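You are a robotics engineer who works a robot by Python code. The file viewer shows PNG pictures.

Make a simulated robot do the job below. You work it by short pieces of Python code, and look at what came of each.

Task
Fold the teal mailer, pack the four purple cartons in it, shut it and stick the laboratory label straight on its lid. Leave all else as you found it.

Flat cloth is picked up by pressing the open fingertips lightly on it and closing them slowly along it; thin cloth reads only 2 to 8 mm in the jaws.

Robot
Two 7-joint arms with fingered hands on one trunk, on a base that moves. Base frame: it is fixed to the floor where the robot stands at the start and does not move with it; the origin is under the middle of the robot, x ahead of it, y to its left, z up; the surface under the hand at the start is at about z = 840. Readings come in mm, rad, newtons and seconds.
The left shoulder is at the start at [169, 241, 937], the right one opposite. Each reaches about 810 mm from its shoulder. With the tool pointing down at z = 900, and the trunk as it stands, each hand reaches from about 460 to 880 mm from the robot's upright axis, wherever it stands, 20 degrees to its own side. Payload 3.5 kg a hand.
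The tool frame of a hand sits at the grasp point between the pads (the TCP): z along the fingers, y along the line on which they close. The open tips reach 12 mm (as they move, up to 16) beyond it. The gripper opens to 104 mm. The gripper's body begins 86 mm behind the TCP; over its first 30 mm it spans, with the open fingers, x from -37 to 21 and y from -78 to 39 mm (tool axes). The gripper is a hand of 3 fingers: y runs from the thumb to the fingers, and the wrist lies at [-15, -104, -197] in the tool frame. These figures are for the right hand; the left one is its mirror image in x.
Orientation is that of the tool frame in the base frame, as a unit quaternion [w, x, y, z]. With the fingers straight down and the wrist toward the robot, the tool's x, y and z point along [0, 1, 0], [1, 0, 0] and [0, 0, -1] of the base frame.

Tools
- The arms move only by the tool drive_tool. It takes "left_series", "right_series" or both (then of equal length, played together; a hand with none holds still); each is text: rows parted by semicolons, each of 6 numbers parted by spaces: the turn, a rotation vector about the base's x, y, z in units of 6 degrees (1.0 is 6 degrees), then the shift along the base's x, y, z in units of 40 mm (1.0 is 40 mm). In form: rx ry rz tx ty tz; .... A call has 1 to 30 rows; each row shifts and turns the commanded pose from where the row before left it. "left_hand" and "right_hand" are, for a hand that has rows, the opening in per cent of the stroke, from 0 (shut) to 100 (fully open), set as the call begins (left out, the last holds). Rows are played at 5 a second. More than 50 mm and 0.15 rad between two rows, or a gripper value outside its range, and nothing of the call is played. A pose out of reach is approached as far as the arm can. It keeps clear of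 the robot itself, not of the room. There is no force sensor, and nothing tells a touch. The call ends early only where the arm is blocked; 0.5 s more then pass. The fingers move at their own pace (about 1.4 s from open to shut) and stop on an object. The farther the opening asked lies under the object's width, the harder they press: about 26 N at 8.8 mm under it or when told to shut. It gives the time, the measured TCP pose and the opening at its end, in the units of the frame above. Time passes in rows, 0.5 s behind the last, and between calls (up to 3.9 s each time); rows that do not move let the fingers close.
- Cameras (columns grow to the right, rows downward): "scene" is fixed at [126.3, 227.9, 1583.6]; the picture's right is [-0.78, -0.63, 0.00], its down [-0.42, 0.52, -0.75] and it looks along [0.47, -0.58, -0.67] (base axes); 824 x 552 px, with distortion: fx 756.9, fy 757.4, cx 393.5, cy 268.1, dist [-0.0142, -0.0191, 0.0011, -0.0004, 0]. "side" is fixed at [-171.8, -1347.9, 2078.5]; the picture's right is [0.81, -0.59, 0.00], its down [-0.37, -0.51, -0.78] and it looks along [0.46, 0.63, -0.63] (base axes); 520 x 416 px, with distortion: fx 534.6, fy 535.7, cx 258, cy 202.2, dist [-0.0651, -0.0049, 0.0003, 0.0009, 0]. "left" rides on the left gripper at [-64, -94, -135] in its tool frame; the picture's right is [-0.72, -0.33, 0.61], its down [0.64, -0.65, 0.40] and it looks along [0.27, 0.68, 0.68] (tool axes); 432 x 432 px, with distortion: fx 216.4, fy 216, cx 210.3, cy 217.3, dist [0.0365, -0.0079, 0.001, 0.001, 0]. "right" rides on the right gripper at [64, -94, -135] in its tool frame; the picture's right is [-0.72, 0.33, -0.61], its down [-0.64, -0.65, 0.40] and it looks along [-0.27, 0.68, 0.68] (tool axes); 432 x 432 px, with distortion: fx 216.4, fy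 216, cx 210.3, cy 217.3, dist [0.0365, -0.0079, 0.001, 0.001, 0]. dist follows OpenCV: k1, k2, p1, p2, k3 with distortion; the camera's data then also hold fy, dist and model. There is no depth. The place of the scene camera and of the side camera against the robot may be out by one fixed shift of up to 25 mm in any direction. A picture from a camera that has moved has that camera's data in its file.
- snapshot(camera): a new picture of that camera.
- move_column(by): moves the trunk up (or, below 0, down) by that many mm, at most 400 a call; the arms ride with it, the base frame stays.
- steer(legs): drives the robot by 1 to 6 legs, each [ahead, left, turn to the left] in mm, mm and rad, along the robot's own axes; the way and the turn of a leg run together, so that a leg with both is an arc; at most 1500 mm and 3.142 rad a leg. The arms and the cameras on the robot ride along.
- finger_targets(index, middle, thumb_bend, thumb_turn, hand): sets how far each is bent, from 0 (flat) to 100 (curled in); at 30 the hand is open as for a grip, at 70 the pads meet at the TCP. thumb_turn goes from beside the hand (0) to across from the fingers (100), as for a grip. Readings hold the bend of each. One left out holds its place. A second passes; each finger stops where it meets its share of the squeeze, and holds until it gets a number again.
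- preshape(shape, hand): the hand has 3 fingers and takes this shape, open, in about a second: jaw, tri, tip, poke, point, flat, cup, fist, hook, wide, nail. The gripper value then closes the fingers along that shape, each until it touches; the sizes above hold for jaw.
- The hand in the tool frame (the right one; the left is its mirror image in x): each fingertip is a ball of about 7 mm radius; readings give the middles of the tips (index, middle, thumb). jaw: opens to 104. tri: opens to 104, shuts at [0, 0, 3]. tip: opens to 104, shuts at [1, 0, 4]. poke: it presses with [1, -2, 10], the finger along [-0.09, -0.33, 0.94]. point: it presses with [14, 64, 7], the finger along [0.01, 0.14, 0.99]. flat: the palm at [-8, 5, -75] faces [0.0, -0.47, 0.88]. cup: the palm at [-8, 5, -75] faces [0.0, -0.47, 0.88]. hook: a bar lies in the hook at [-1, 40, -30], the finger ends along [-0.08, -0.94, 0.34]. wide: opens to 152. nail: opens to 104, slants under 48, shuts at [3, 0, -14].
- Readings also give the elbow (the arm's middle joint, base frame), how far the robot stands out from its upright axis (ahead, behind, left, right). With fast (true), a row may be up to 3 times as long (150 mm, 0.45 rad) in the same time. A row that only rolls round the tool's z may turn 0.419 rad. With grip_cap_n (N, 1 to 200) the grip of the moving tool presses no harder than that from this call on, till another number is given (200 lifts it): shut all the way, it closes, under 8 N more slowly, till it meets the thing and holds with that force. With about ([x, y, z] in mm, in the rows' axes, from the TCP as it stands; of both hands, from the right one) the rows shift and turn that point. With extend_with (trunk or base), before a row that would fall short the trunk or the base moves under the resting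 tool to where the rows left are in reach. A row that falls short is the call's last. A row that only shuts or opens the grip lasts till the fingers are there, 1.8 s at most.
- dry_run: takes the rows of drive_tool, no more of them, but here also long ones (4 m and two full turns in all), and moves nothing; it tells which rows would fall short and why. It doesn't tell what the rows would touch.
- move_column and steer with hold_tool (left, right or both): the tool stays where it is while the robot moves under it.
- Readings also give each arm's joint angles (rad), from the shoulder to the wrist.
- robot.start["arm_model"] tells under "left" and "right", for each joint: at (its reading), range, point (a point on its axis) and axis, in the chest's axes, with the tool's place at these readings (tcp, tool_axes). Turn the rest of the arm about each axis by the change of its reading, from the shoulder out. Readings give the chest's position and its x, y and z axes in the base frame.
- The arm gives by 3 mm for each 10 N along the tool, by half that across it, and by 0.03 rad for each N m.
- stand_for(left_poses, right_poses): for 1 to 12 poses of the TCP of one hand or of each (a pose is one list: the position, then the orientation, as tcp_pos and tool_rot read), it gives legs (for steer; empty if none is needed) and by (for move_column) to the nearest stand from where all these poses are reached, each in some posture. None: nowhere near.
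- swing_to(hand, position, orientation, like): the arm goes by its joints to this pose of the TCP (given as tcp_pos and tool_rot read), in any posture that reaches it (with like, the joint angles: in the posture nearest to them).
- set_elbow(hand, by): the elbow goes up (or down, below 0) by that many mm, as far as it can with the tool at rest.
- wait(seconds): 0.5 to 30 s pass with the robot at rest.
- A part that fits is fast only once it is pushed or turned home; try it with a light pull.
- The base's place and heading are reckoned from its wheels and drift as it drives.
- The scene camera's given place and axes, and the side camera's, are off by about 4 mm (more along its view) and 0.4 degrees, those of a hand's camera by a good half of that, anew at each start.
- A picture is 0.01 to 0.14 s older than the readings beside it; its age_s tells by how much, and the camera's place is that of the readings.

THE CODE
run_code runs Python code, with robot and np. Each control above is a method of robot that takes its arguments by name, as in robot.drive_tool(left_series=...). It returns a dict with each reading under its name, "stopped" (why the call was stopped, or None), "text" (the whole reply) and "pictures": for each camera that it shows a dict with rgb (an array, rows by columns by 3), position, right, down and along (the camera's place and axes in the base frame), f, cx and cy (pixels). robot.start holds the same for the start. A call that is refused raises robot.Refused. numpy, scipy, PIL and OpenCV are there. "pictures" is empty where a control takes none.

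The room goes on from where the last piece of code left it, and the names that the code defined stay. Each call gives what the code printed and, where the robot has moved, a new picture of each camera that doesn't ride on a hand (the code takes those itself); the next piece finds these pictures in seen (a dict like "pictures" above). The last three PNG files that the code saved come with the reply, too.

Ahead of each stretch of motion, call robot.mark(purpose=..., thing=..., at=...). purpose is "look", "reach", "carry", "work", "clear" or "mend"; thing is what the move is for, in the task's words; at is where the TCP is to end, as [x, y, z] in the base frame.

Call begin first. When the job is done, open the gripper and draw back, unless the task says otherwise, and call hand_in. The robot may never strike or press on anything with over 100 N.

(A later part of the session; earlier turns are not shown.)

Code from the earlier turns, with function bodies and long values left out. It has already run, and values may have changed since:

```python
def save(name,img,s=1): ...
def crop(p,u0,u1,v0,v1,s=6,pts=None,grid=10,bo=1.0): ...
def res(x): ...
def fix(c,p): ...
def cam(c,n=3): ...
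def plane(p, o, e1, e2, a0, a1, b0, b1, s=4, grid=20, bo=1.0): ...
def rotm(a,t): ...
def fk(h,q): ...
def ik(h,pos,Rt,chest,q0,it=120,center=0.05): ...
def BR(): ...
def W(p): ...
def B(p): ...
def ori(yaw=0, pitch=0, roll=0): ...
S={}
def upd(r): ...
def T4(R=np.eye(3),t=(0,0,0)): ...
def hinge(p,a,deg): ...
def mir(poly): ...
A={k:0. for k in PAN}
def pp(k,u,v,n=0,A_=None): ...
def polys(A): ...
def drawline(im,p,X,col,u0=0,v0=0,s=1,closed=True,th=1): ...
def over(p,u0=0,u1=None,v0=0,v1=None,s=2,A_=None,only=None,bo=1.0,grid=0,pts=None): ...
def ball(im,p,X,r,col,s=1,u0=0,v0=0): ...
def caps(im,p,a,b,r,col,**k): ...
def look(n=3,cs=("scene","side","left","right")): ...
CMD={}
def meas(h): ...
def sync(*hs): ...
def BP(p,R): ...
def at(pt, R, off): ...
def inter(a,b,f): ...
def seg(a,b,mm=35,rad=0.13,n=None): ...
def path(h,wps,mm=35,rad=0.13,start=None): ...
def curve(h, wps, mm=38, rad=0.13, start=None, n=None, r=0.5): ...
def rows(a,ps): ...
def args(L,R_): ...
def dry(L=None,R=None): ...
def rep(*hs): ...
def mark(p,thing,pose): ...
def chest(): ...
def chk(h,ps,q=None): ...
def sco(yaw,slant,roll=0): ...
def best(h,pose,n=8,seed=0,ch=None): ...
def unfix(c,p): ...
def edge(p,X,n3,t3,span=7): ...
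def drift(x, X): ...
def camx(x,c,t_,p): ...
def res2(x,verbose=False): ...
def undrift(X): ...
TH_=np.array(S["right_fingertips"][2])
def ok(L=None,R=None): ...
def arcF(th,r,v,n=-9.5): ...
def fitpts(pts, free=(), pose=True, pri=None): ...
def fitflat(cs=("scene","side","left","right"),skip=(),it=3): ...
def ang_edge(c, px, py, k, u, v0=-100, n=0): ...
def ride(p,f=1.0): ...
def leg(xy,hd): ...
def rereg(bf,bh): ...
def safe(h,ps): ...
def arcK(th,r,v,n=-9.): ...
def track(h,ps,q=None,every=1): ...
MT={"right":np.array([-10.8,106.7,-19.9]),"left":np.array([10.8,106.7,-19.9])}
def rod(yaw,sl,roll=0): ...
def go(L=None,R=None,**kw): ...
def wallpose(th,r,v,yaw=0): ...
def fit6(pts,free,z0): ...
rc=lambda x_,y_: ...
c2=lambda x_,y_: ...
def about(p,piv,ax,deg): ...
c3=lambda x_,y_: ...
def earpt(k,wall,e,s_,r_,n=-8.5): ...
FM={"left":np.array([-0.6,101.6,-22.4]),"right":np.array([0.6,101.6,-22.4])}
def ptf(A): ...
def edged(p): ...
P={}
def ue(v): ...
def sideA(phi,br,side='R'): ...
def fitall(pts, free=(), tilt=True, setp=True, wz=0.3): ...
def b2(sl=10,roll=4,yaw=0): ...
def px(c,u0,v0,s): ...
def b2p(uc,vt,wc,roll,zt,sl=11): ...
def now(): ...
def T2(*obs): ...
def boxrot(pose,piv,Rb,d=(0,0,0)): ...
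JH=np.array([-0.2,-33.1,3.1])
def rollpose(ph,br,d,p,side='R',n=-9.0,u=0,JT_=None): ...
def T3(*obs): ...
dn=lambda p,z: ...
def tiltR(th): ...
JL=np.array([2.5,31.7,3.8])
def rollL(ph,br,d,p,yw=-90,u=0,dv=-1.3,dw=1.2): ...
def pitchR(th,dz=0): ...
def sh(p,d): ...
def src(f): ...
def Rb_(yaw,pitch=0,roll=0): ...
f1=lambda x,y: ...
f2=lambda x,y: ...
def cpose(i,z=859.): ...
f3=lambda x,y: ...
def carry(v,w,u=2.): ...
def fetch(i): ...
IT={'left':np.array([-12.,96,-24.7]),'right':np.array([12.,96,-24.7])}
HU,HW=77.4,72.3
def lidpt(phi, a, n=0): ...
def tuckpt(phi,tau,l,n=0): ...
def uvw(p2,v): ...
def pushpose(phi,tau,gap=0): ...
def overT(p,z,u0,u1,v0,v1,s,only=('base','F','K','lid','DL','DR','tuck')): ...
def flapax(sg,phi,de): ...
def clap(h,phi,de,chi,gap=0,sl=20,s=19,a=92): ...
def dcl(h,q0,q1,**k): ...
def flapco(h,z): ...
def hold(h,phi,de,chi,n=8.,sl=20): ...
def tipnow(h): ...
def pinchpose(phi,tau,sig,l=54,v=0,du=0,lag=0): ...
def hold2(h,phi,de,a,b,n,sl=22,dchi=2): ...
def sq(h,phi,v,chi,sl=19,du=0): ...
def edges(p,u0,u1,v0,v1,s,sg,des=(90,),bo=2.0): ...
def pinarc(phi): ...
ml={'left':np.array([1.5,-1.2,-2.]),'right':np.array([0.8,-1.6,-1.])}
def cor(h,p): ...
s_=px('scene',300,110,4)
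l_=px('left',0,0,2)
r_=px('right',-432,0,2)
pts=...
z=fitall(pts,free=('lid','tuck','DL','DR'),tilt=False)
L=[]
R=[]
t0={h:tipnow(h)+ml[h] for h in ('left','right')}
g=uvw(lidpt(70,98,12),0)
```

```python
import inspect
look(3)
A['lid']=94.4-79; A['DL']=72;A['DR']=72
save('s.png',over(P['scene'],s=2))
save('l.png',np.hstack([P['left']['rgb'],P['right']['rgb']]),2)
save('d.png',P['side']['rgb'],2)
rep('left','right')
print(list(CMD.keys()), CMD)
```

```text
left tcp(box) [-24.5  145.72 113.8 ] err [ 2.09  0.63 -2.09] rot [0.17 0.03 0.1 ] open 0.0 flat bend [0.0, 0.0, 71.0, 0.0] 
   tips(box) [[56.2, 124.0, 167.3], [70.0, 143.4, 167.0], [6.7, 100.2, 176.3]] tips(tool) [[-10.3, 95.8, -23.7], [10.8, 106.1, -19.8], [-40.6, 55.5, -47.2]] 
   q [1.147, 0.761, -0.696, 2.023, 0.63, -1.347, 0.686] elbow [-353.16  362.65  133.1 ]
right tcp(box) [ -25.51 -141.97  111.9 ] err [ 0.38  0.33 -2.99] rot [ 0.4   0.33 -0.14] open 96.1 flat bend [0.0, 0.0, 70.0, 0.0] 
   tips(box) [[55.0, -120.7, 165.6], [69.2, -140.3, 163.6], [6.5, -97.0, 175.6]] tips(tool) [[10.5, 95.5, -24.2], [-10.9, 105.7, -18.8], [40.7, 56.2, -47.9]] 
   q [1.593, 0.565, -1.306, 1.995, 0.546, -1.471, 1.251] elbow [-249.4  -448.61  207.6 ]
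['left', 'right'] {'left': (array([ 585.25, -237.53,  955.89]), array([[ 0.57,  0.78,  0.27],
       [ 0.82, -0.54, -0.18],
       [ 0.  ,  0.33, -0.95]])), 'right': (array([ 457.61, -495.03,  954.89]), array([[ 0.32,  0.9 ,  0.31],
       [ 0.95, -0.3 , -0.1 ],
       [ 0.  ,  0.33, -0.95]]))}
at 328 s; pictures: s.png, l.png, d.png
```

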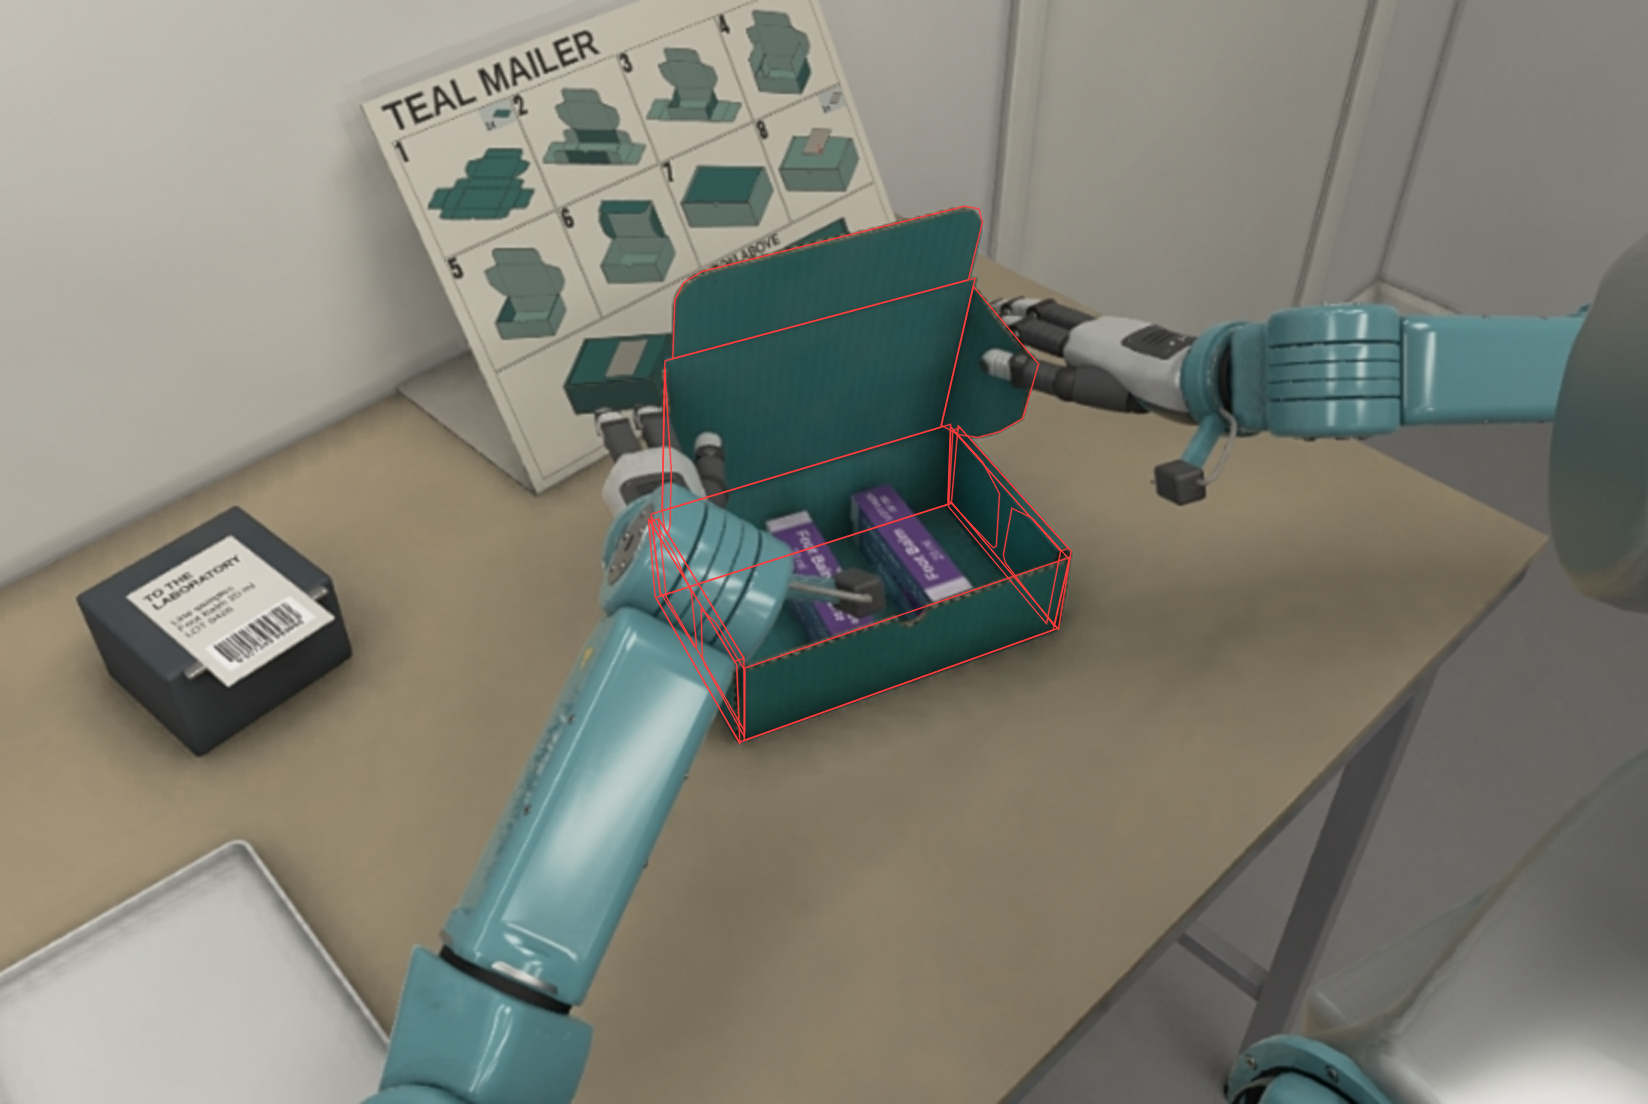

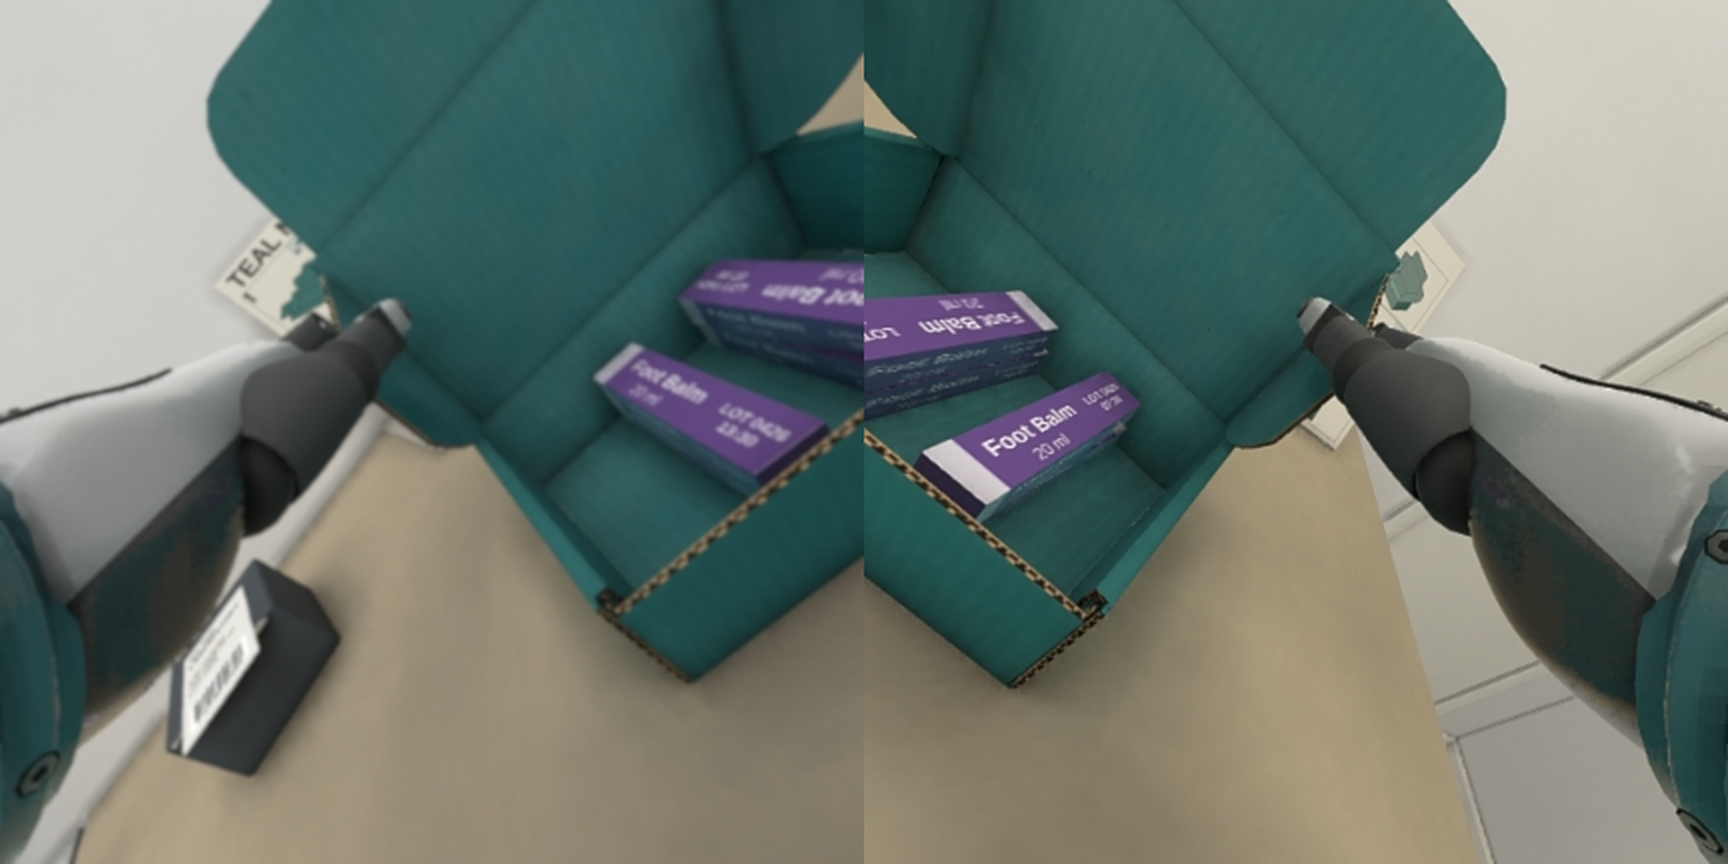

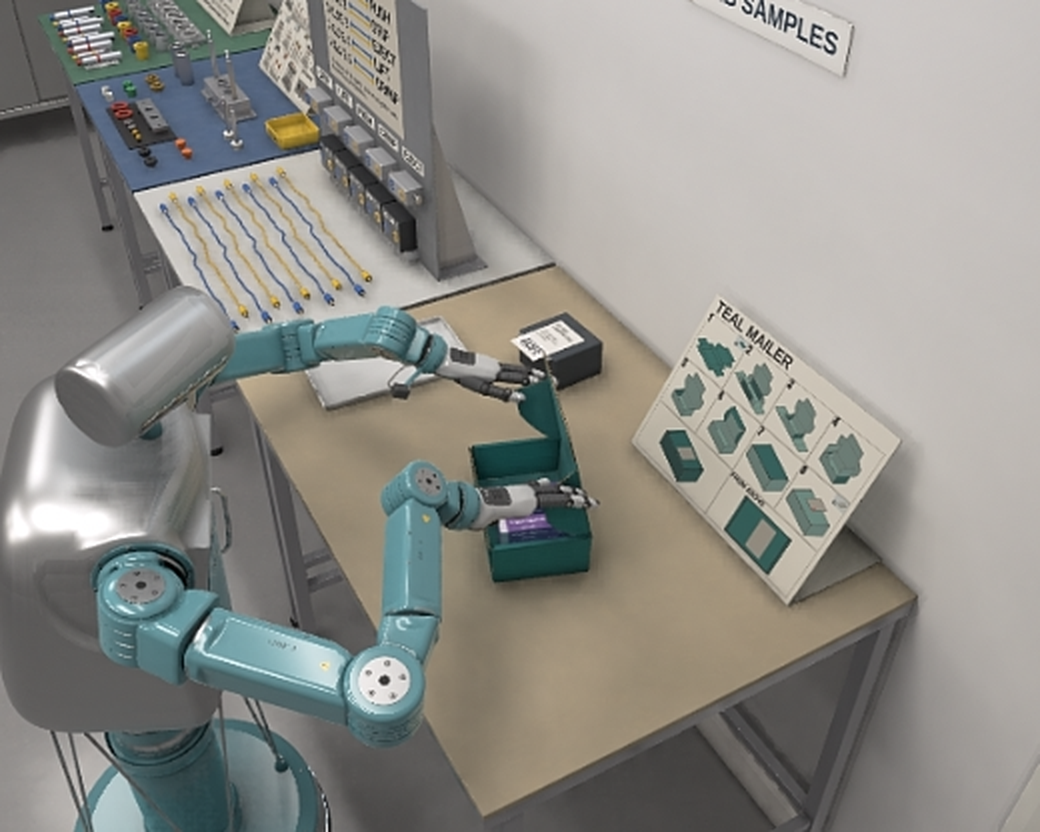

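```python
np.set_printoptions(precision=3,suppress=True,linewidth=200)
print('JL',JL,'JH',JH)
print('IT',IT,'MT',MT,'FM',FM,'TH_',TH_)
print(rod(-8,19)); print(BR().T@CMD['left'][1]); print(ml)
print(S.keys())
```

```text
JL [ 2.5 31.7  3.8] JH [ -0.2 -33.1   3.1]
IT {'left': array([-12. ,  96. , -24.7]), 'right': array([ 12. ,  96. , -24.7])} MT {'right': array([-10.8, 106.7, -19.9]), 'left': array([ 10.8, 106.7, -19.9])} FM {'left': array([ -0.6, 101.6, -22.4]), 'right': array([  0.6, 101.6, -22.4])} TH_ [  1.2 -29.9 -15.2]
[[ 0.139  0.936  0.322]
 [ 0.99  -0.132 -0.045]
 [ 0.     0.326 -0.946]]
[[ 0.139  0.936  0.322]
 [ 0.99  -0.132 -0.045]
 [ 0.     0.326 -0.946]]
{'left': array([ 1.5, -1.2, -2. ]), 'right': array([ 0.8, -1.6, -1. ])}
dict_keys(['stopped', 't', 'left_tcp_pos', 'left_tool_rot', 'left_opening', 'left_shape', 'left_bend', 'left_fingertips', 'left_joint angles', 'left_elbow', 'right_tcp_pos', 'right_tool_rot', 'right_opening', 'right_shape', 'right_bend', 'right_fingertips', 'right_joint angles', 'right_elbow', 'trunk travel left (down, up)', 'robot x, y, heading', 'stands out', 'chest position', 'chest axes', 'arm_model', "left joints allow a turn about the tool's z of", "right joints allow a turn about the tool's z of", 'stopped in row 11 (right hand)', 'right hand out of reach, approached as far as the arm can', 'taken'])
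at 328 s; pictures: none, as the robot has not moved
```

```python
TT={'left':np.array([-40.6,55.6,-47.4]),'right':np.array([40.7,56.0,-47.8])}
IT={'left':np.array([-11.,96,-24.2]),'right':np.array([11.,96,-24.2])}
FD=np.array([0,.788,.616])
def lidax(phi):
    f=np.radians(phi); return np.array([HU,0,HW]),np.array([-np.cos(f),0,np.sin(f)]),np.array([np.sin(f),0,np.cos(f)])
def web(h,phi,at_,vt,yaw=60,sl=10,roll=35,rad=8.5,info=False):
    sg=1 if h=='left' else -1
    R=rod(-sg*yaw,sl,sg*roll); H,ea,no=lidax(phi)
    it=R@(IT[h]-TT[h]); f=R@FD
    # thumb at a=at_, v=vt, depth d ; index line at distance rad from the lid's outer edge
    E=H+1.5*no+np.array([0,sg*107.5,0]); nn=np.cross(ea,f); nn/=np.linalg.norm(nn); nn*=np.sign(nn@no)
    t0=H+at_*ea+np.array([0,sg*vt,0])
    if f@no>0:
        d=((t0+it-E)@nn-rad)/(no@nn)
    else:
        d=(t0+it-E)@no-7.2
    t=t0-d*no
    if info:
        x=np.linalg.lstsq(np.column_stack([f,ea]),t+it-E,rcond=None)[0]
        print(h,phi,'thumb d %.1f'%d,'thumb',t.round(),'itip',(t+it).round(),'cross s %.0f a %.0f'%(x[0],x[1]),'nn',nn.round(2))
    return at(t,R,TT[h])
for h in ('left','right'):
    sg=1 if h=='left' else -1
    ps=[at([33,sg*128,180],rod(-sg*12,18,0),IT[h]),at([35,sg*135,182],rod(-sg*45,13,sg*20),IT[h]),at([66,sg*125,184],rod(-sg*60,10,sg*35),IT[h])]
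    ps+=[web(h,phi,102,112,info=True) for phi in (79,65,50,35,20)]
    track(h,ps)
    print(ok(*( (path(h,ps,mm=45,rad=.14),None) if sg>0 else (None,path(h,ps,mm=45,rad=.14)))), len(path(h,ps,mm=45,rad=.14)))
```

```text
left 79 thumb d 18.4 thumb [ 40. 112. 169.] itip [ 82.  80. 183.] cross s 37 a 118 nn [0.87 0.47 0.17]
left 65 thumb d 21.3 thumb [ 15. 112. 156.] itip [ 57.  80. 170.] cross s 37 a 110 nn [0.83 0.4  0.39]
left 50 thumb d 22.4 thumb [ -5. 112. 136.] itip [ 37.  80. 150.] cross s 36 a 102 nn [0.73 0.3  0.61]
left 35 thumb d 21.1 thumb [-18. 112. 114.] itip [ 24.  80. 128.] cross s 34 a 93 nn [0.57 0.16 0.81]
left 20 thumb d 17.5 thumb [-24. 112.  91.] itip [ 18.  80. 105.] cross s 33 a 84 nn [0.34 0.01 0.94]
0 0 0.00 mg0.42 [ 1.13  0.88 -0.67  2.09  0.74 -1.27  0.65] el [-375.  387.  148.] wr [-204.  205.  274.]
1 0 0.00 mg0.91 [ 1.21  0.97 -0.7   1.6   1.58 -0.88 -0.74] el [-384.  404.  173.] wr [-130.  328.  262.]
2 0 0.00 mg0.90 [ 1.35  0.68 -0.61  1.07  1.78 -1.1  -1.54] el [-318.  345.  173.] wr [-50. 354. 255.]
3 0 0.00 mg0.95 [ 1.37  0.58 -0.62  1.07  1.69 -1.06 -1.48] el [-301.  321.  170.] wr [-34. 308. 254.]
4 0 0.00 mg0.98 [ 1.26  0.65 -0.58  1.24  1.67 -1.03 -1.41] el [-322.  338.  150.] wr [-59. 308. 241.]
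5 0 0.00 mg1.01 [ 1.15  0.69 -0.55  1.36  1.66 -1.   -1.38] el [-341.  349.  132.] wr [-79. 308. 221.]
6 0 0.00 mg1.04 [ 1.06  0.71 -0.51  1.42  1.65 -0.97 -1.39] el [-356.  353.  117.] wr [-92. 308. 199.]
7 0 0.00 mg1.05 [ 0.99  0.7  -0.48  1.44  1.64 -0.95 -1.43] el [-365.  351.  103.] wr [-98. 308. 176.]
True 16
right 79 thumb d 18.8 thumb [  40. -112.  169.] itip [ 82. -80. 182.] cross s 37 a 117 nn [ 0.87 -0.47  0.17]
right 65 thumb d 21.6 thumb [  15. -112.  156.] itip [ 57. -80. 169.] cross s 36 a 110 nn [ 0.83 -0.4   0.39]
right 50 thumb d 22.4 thumb [  -5. -112.  136.] itip [ 37. -80. 150.] cross s 35 a 101 nn [ 0.73 -0.3   0.61]
right 35 thumb d 21.0 thumb [ -18. -112.  114.] itip [ 24. -80. 127.] cross s 34 a 92 nn [ 0.57 -0.16  0.81]
right 20 thumb d 17.2 thumb [ -24. -112.   91.] itip [ 18. -80. 105.] cross s 32 a 84 nn [ 0.34 -0.01  0.94]
0 0 0.00 mg0.40 [ 1.62  0.66 -1.31  2.11  0.59 -1.43  1.23] el [-260. -474.  219.] wr [-204. -205.  274.]
1 0 0.00 mg0.64 [ 1.71  0.95 -1.44  1.88  1.08 -0.61  0.13] el [-311. -541.  244.] wr [-130. -328.  262.]
2 0 0.00 mg1.04 [ 1.64  0.8  -1.34  1.46  1.82 -0.53 -1.05] el [-282. -508.  229.] wr [ -50. -354.  255.]
3 0 0.00 mg1.06 [ 1.63  0.66 -1.31  1.37  1.7  -0.53 -0.96] el [-259. -472.  223.] wr [ -34. -309.  253.]
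4 0 0.00 mg1.00 [ 1.59  0.72 -1.31  1.51  1.56 -0.5  -0.82] el [-271. -489.  215.] wr [ -58. -309.  240.]
5 0 0.00 mg0.90 [ 1.53  0.77 -1.31  1.62  1.44 -0.47 -0.71] el [-281. -501.  203.] wr [ -79. -309.  221.]
6 0 0.00 mg0.84 [ 1.46  0.79 -1.29  1.67  1.34 -0.44 -0.66] el [-289. -506.  189.] wr [ -91. -309.  198.]
7 0 0.00 mg0.83 [ 1.4   0.79 -1.28  1.68  1.29 -0.42 -0.65] el [-295. -507.  175.] wr [ -98. -309.  176.]
True 16
at 328 s; pictures: scene, side
```

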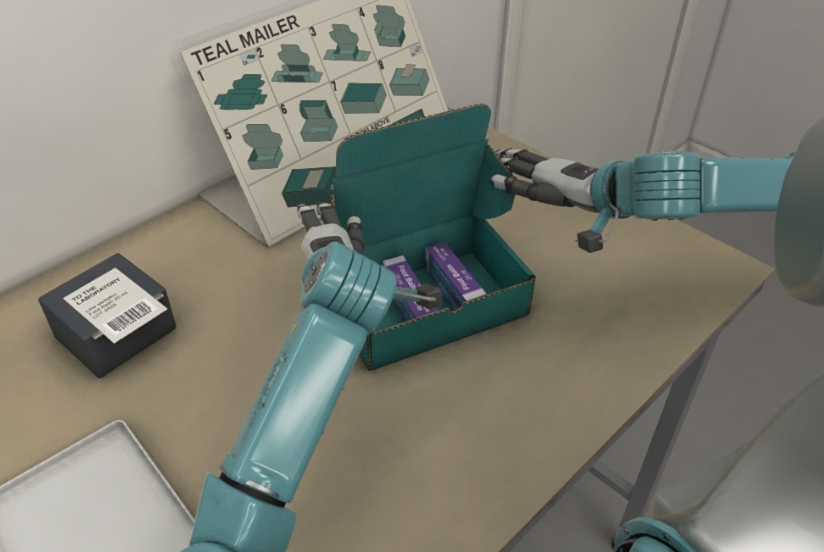

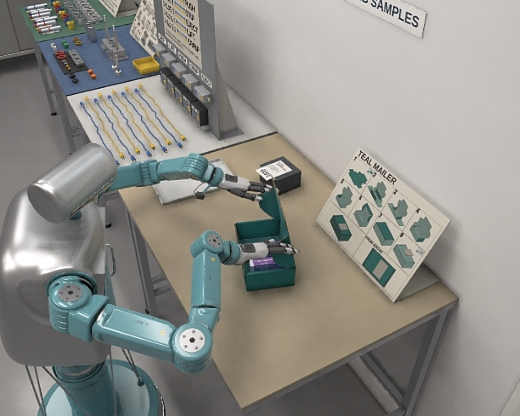

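```python
from scipy.spatial import cKDTree
from matplotlib.path import Path as MPath
```

```text
Traceback (most recent call last):
  File "code182", line 2, in <module>
    from matplotlib.path import Path as MPath
ModuleNotFoundError: No module named 'matplotlib'
at 328 s; pictures: none, as the robot has not moved
```

```python
from scipy.spatial import cKDTree
import cv2
FO=np.array([(2,0),(6,16),(17,32),(37,48),(62,62),(113,62),(134,0)],np.float32)
FP=np.array([(a,d) for a in np.arange(0,136,1.5) for d in np.arange(0,63,1.5) if cv2.pointPolygonTest(FO,(float(a),float(d)),False)>=0])
def cloud(phi,de,tau=2,parts=('lid','flap','tuck')):
    H,ea,no=lidax(phi); o={}
    vv=np.arange(-106,106.1,2)
    o['lid']=np.array([H+a*ea+[0,v,0] for a in np.arange(0,142,2) for v in vv])
    o['flap']=np.vstack([H+[0,sg*106,0]+FP[:,:1]*ea+FP[:,1:]*(-no*np.sin(np.radians(de))+np.array([0,sg,0])*np.cos(np.radians(de))) for sg in (1,-1)])
    o['tuck']=np.array([uvw(tuckpt(phi,tau,l),v) for l in np.arange(0,66,2) for v in np.arange(-101,101.1,2)])
    g=[]
    for w in np.arange(0,76,2):
        for u in np.arange(-76,78,2):
            for v in (-120,-111,111,120): g.append((u,v,w))
        for v in np.arange(-120,121,2):
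            if w<73: g+= [(-72-5*w/72,v,w),(72+5.4*w/72,v,w)]
    o['box']=np.array(g,float)
    return {k:cKDTree(o[k]) for k in parts}
def flatcaps(h):
    sx=1 if h=='right' else -1; I=np.array([sx,0,0.]); Pm=np.array([0,-.616,.788])
    return {'index':(IT[h],IT[h]-90*FD-4*I,7,10),'middle':(MT[h],MT[h]-98*FD+2*I,7,10),'thumb':(TT[h],IT[h]-135*FD+14*I+18*Pm,7,14),
            'palm':(IT[h]-105*FD-10*I+4*Pm,np.array([-sx*15,-104,-197.]),22,42),'cam':(np.array([sx*64,-94,-135.]),np.array([sx*64,-94,-135.]),22,22)}
def clear(h,p,cl,caps=None):
    caps=caps or flatcaps(h); o={}
    pb=B(p[0]);Rb=BR().T@p[1]
    for k,(a,b,r0,r1) in caps.items():
        t=np.linspace(0,1,40); X=pb+(a+(b-a)*t[:,None])@Rb.T; r=r0+(r1-r0)*t
        best=min(((T.query(X)[0]-r-1.5).min(),n) for n,T in cl.items())
        o[k]='%s %.0f'%(best[1],best[0])
    return o
def regrip(h):
    sg=1 if h=='left' else -1
    w=[at([50,sg*128,190],rod(-sg*12,19,0),IT[h]),at([54,sg*138,194],rod(-sg*42,16,sg*8),IT[h]),at([70,sg*138,188],rod(-sg*60,10,sg*35),IT[h]),at([80,sg*116,184],rod(-sg*60,10,sg*35),IT[h])]
    return [cor(h,p) for p in w]
L=curve('left',regrip('left'),mm=30,rad=.125); n=len(L); R=curve('right',regrip('right'),n=n); print(n)
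cs={de:cloud(79,de) for de in (45,58,70)}
for p in L:
    q=(p[0]+BR()@ml['left'],p[1])
    print(B(q[0]+q[1]@IT['left']).round(),B(q[0]+q[1]@TT['left']).round(),[ (de,clear('left',q,cs[de])['index'],clear('left',q,cs[de])['thumb']) for de in cs])
print(ok(L,R))
```

```text
11
[ 52. 127. 187.] [  1. 109. 195.] [(45, 'flap -3', 'flap 29'), (58, 'flap 3', 'flap 21'), (70, 'flap 9', 'flap 14')]
[ 54. 129. 191.] [  0. 117. 198.] [(45, 'flap 3', 'flap 26'), (58, 'flap 9', 'flap 19'), (70, 'flap 13', 'flap 14')]
[ 55. 130. 193.] [  0. 125. 198.] [(45, 'flap 7', 'flap 22'), (58, 'flap 12', 'flap 16'), (70, 'flap 15', 'flap 14')]
[ 56. 132. 194.] [  1. 133. 198.] [(45, 'flap 10', 'flap 19'), (58, 'flap 15', 'flap 14'), (70, 'flap 17', 'flap 15')]
[ 57. 133. 195.] [  2. 140. 196.] [(45, 'flap 13', 'flap 16'), (58, 'flap 16', 'flap 13'), (70, 'flap 18', 'flap 18')]
[ 58. 134. 195.] [  4. 147. 194.] [(45, 'flap 15', 'flap 12'), (58, 'flap 18', 'flap 13'), (70, 'flap 20', 'flap 20')]
[ 60. 135. 195.] [  8. 152. 191.] [(45, 'flap 16', 'flap 9'), (58, 'flap 19', 'flap 14'), (70, 'flap 21', 'flap 23')]
[ 63. 135. 194.] [ 12. 157. 187.] [(45, 'flap 18', 'flap 6'), (58, 'flap 21', 'flap 15'), (70, 'flap 22', 'flap 26')]
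[ 66. 135. 193.] [ 18. 161. 182.] [(45, 'flap 20', 'flap 6'), (58, 'flap 22', 'flap 19'), (70, 'flap 22', 'flap 31')]
[ 70. 134. 189.] [ 25. 164. 177.] [(45, 'flap 22', 'flap 10'), (58, 'flap 23', 'flap 24'), (70, 'lid 23', 'flap 35')]
[ 80. 116. 184.] [ 38. 148. 170.] [(45, 'lid 17', 'flap 7'), (58, 'lid 17', 'flap 17'), (70, 'lid 17', 'flap 24')]
True
at 328 s; pictures: scene, side
```

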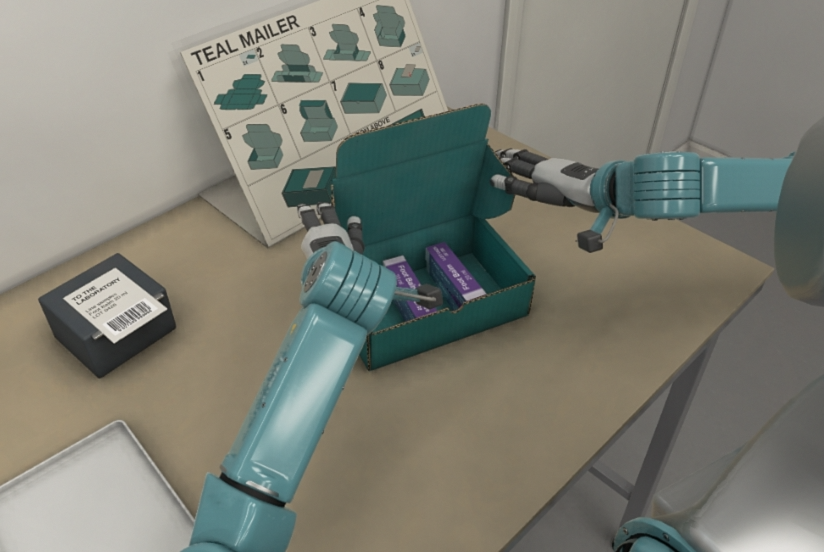

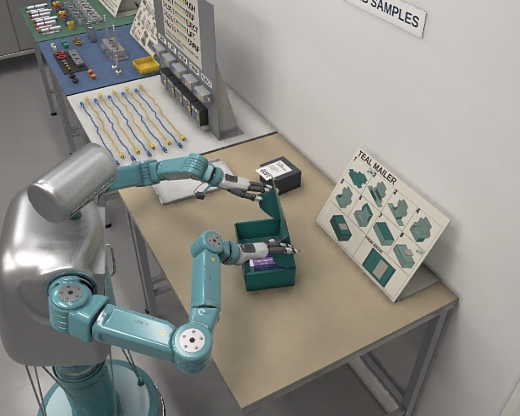

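```python
def regrip(h):
    sg=1 if h=='left' else -1
    w=[at([52,sg*134,188],rod(-sg*12,19,0),IT[h]),at([56,sg*144,198],rod(-sg*46,15,sg*10),IT[h]),at([70,sg*146,190],rod(-sg*60,10,sg*35),IT[h]),at([80,sg*119,184],rod(-sg*60,10,sg*35),IT[h])]
    return [cor(h,p) for p in w]
L=curve('left',regrip('left'),mm=28,rad=.12); n=len(L); R=curve('right',regrip('right'),n=n); print(n)
cs={de:cloud(79,de) for de in (35,45,58)}
for p in L:
    q=(p[0]+BR()@ml['left'],p[1])
    print(B(q[0]+q[1]@IT['left']).round(),B(q[0]+q[1]@TT['left']).round(),[ (de,clear('left',q,cs[de])['index'],clear('left',q,cs[de])['thumb']) for de in cs])
mark('mend','teal mailer lid and dust flaps',R[-1])
r=go(L,R)
rep('left','right'); look(3)
A['DL']=55;A['DR']=55
save('s.png',over(P['scene'],250,620,80,390,s=4))
save('l.png',np.hstack([over(P['left'],s=2),over(P['right'],s=2)]))
```

```text
12
[ 54. 131. 184.] [  3. 113. 193.] [(35, 'flap -6', 'flap 30'), (45, 'flap -1', 'flap 25'), (58, 'flap 6', 'flap 17')]
[ 56. 133. 190.] [  2. 120. 197.] [(35, 'flap 1', 'flap 28'), (45, 'flap 6', 'flap 22'), (58, 'flap 13', 'flap 15')]
[ 57. 135. 193.] [  3. 128. 198.] [(35, 'flap 6', 'flap 25'), (45, 'flap 11', 'flap 20'), (58, 'flap 17', 'flap 14')]
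[ 58. 136. 195.] [  3. 135. 199.] [(35, 'flap 9', 'flap 23'), (45, 'flap 14', 'flap 18'), (58, 'flap 19', 'flap 14')]
[ 58. 138. 196.] [  3. 142. 199.] [(35, 'flap 12', 'flap 21'), (45, 'flap 17', 'flap 17'), (58, 'flap 21', 'flap 16')]
[ 59. 139. 198.] [  4. 150. 198.] [(35, 'flap 15', 'flap 19'), (45, 'flap 19', 'flap 16'), (58, 'flap 23', 'flap 18')]
[ 60. 141. 198.] [  7. 156. 196.] [(35, 'flap 17', 'flap 16'), (45, 'flap 21', 'flap 15'), (58, 'flap 24', 'flap 20')]
[ 61. 142. 198.] [ 10. 162. 193.] [(35, 'flap 19', 'flap 13'), (45, 'flap 23', 'flap 14'), (58, 'flap 26', 'flap 23')]
[ 63. 143. 197.] [ 14. 167. 189.] [(35, 'flap 21', 'flap 9'), (45, 'flap 24', 'flap 14'), (58, 'flap 28', 'flap 25')]
[ 66. 143. 194.] [ 20. 170. 184.] [(35, 'flap 23', 'flap 7'), (45, 'flap 26', 'flap 15'), (58, 'flap 29', 'flap 28')]
[ 71. 140. 190.] [ 27. 171. 177.] [(35, 'flap 24', 'flap 7'), (45, 'flap 27', 'flap 17'), (58, 'flap 29', 'flap 31')]
[ 80. 119. 184.] [ 38. 151. 170.] [(35, 'flap 19', 'flap 1'), (45, 'flap 19', 'flap 9'), (58, 'flap 19', 'flap 19')]
t 330.7 ["left joints allow a turn about the tool's z of: [0.524, -4.014]", "right joints allow a turn about the tool's z of: [0.175, -2.269]"]
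left tcp(box) [ 92.286 206.2   139.3  ] err [ 2.077 -1.417 -0.4  ] rot [0.1   0.03  0.163] open 0.0 flat bend [0.0, 0.0, 71.0, 0.0] 
   tips(box) [[80.9, 118.1, 184.8], [101.5, 115.5, 198.1], [38.5, 151.1, 171.3]] tips(tool) [[-11.5, 96.3, -23.6], [10.8, 106.1, -19.8], [-40.6, 55.5, -47.2]] 
   q [1.367, 0.59, -0.525, 0.977, 1.688, -1.152, -1.571] elbow [-305.341  326.825  174.9  ]
right tcp(box) [  92.037 -205.37   136.6  ] err [ 1.128 -0.553 -2.1  ] rot [ 0.036 -0.103 -0.124] open 0.0 flat bend [0.0, 0.0, 70.0, 0.0] 
   tips(box) [[79.4, -117.2, 182.7], [101.7, -115.0, 194.8], [37.7, -149.8, 169.3]] tips(tool) [[12.2, 96.5, -24.5], [-10.9, 105.7, -18.8], [40.7, 56.2, -47.9]] 
   q [1.552, 0.719, -1.182, 1.374, 1.738, -0.614, -1.075] elbow [-271.307 -489.152  211.7  ]
left tcp(box) [ 92.286 206.2   139.3  ] err [ 2.077 -1.417 -0.4  ] rot [0.1   0.03  0.163] open 0.0 flat bend [0.0, 0.0, 71.0, 0.0] 
   tips(box) [[80.9, 118.1, 184.8], [101.5, 115.5, 198.1], [38.5, 151.1, 171.3]] tips(tool) [[-11.5, 96.3, -23.6], [10.8, 106.1, -19.8], [-40.6, 55.5, -47.2]] 
   q [1.367, 0.59, -0.525, 0.977, 1.688, -1.152, -1.571] elbow [-305.341  326.825  174.9  ]
right tcp(box) [  92.037 -205.37   136.6  ] err [ 1.128 -0.553 -2.1  ] rot [ 0.036 -0.103 -0.124] open 0.0 flat bend [0.0, 0.0, 70.0, 0.0] 
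   tips(box) [[79.4, -117.2, 182.7], [101.7, -115.0, 194.8], [37.7, -149.8, 169.3]] tips(tool) [[12.2, 96.5, -24.5], [-10.9, 105.7, -18.8], [40.7, 56.2, -47.9]] 
   q [1.552, 0.719, -1.182, 1.374, 1.738, -0.614, -1.075] elbow [-271.307 -489.152  211.7  ]
at 331 s; pictures: scene, side, s.png, l.png
```

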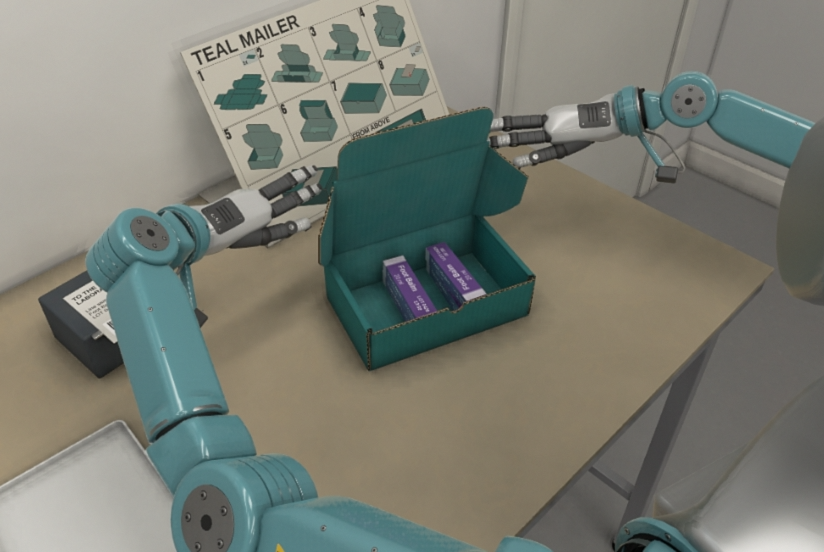

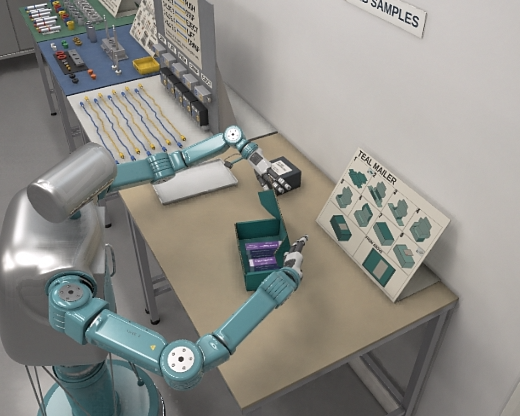

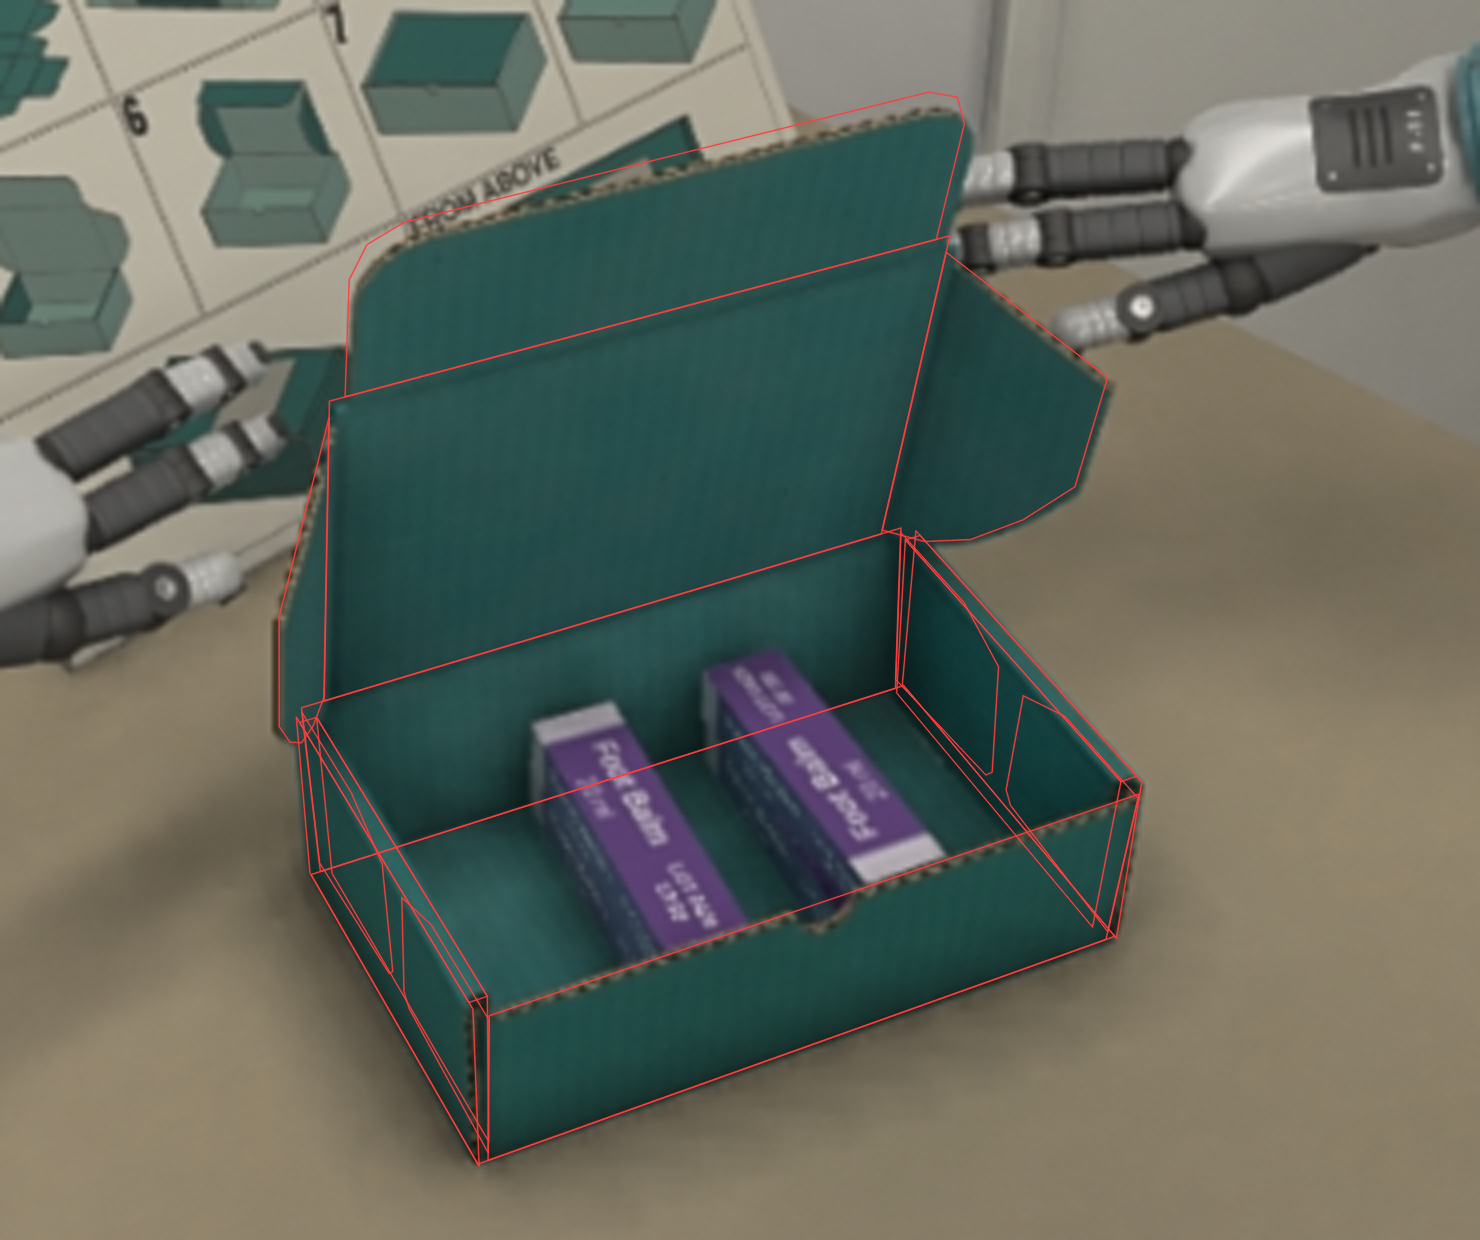

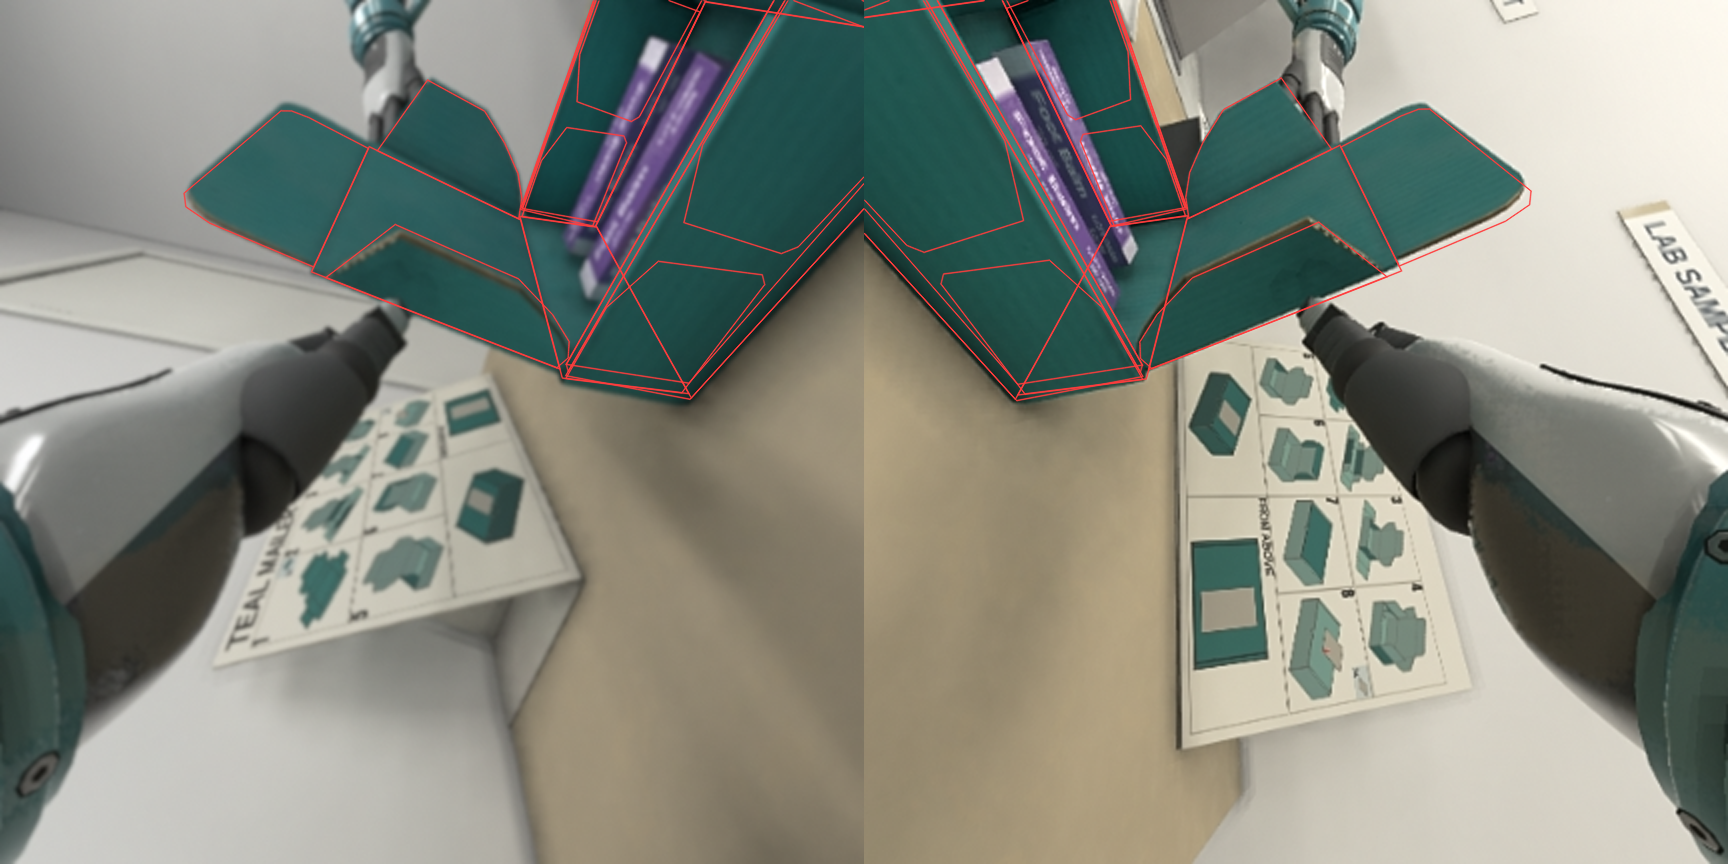

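```python
ml={'left':np.array([1.8,-1.2,-0.8]),'right':np.array([0.9,-0.8,-1.8])}
L=path('left',[cor('left',web('left',78,102,111,rad=9))],mm=10);R=path('right',[cor('right',web('right',78,102,111,rad=9))],mm=10)
print(len(L),len(R))
n=5
L=[inter(CMD['left'],L[-1],(i+1)/n) for i in range(n)];R=[inter(CMD['right'],R[-1],(i+1)/n) for i in range(n)]
mark('work','teal mailer dust flaps',R[-1])
r=go(L,R)
look(3)
A['DL']=92;A['DR']=92;A['lid']=94.4-78
save('s.png',over(P['scene'],250,620,80,390,s=4))
save('l.png',np.hstack([over(P['left'],s=2),over(P['right'],s=2)]))
```

```text
5 4
t 332.2 ["left joints allow a turn about the tool's z of: [0.698, -4.014]", "right joints allow a turn about the tool's z of: [0.175, -1.571]"]
left tcp(box) [ 92.247 169.305 134.2  ] err [ 0.961  2.153 -2.745] rot [-0.336  0.07  -0.123] open 0.0 flat bend [0.0, 0.0, 32.0, 0.0] 
   tips(box) [[80.4, 81.6, 180.4], [101.0, 79.0, 193.7], [39.6, 114.1, 168.2]] tips(tool) [[-11.5, 96.3, -23.6], [10.8, 106.1, -19.8], [-38.9, 56.8, -47.3]] 
   q [1.337, 0.553, -0.545, 1.059, 1.642, -1.094, -1.489] elbow [-299.175  320.96   164.   ]
right tcp(box) [  91.538 -168.519  137.7  ] err [-0.574 -3.046  0.215] rot [0.361 0.027 0.284] open 0.0 flat bend [0.0, 0.0, 32.0, 0.0] 
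   tips(box) [[78.4, -80.7, 184.3], [100.7, -78.4, 196.4], [37.4, -113.9, 170.5]] tips(tool) [[12.2, 96.5, -24.5], [-10.9, 105.7, -18.8], [40.4, 55.8, -47.3]] 
   q [1.588, 0.658, -1.248, 1.377, 1.67, -0.562, -0.972] elbow [-260.109 -473.064  214.4  ]
at 332 s; pictures: scene, side, s.png, l.png
```

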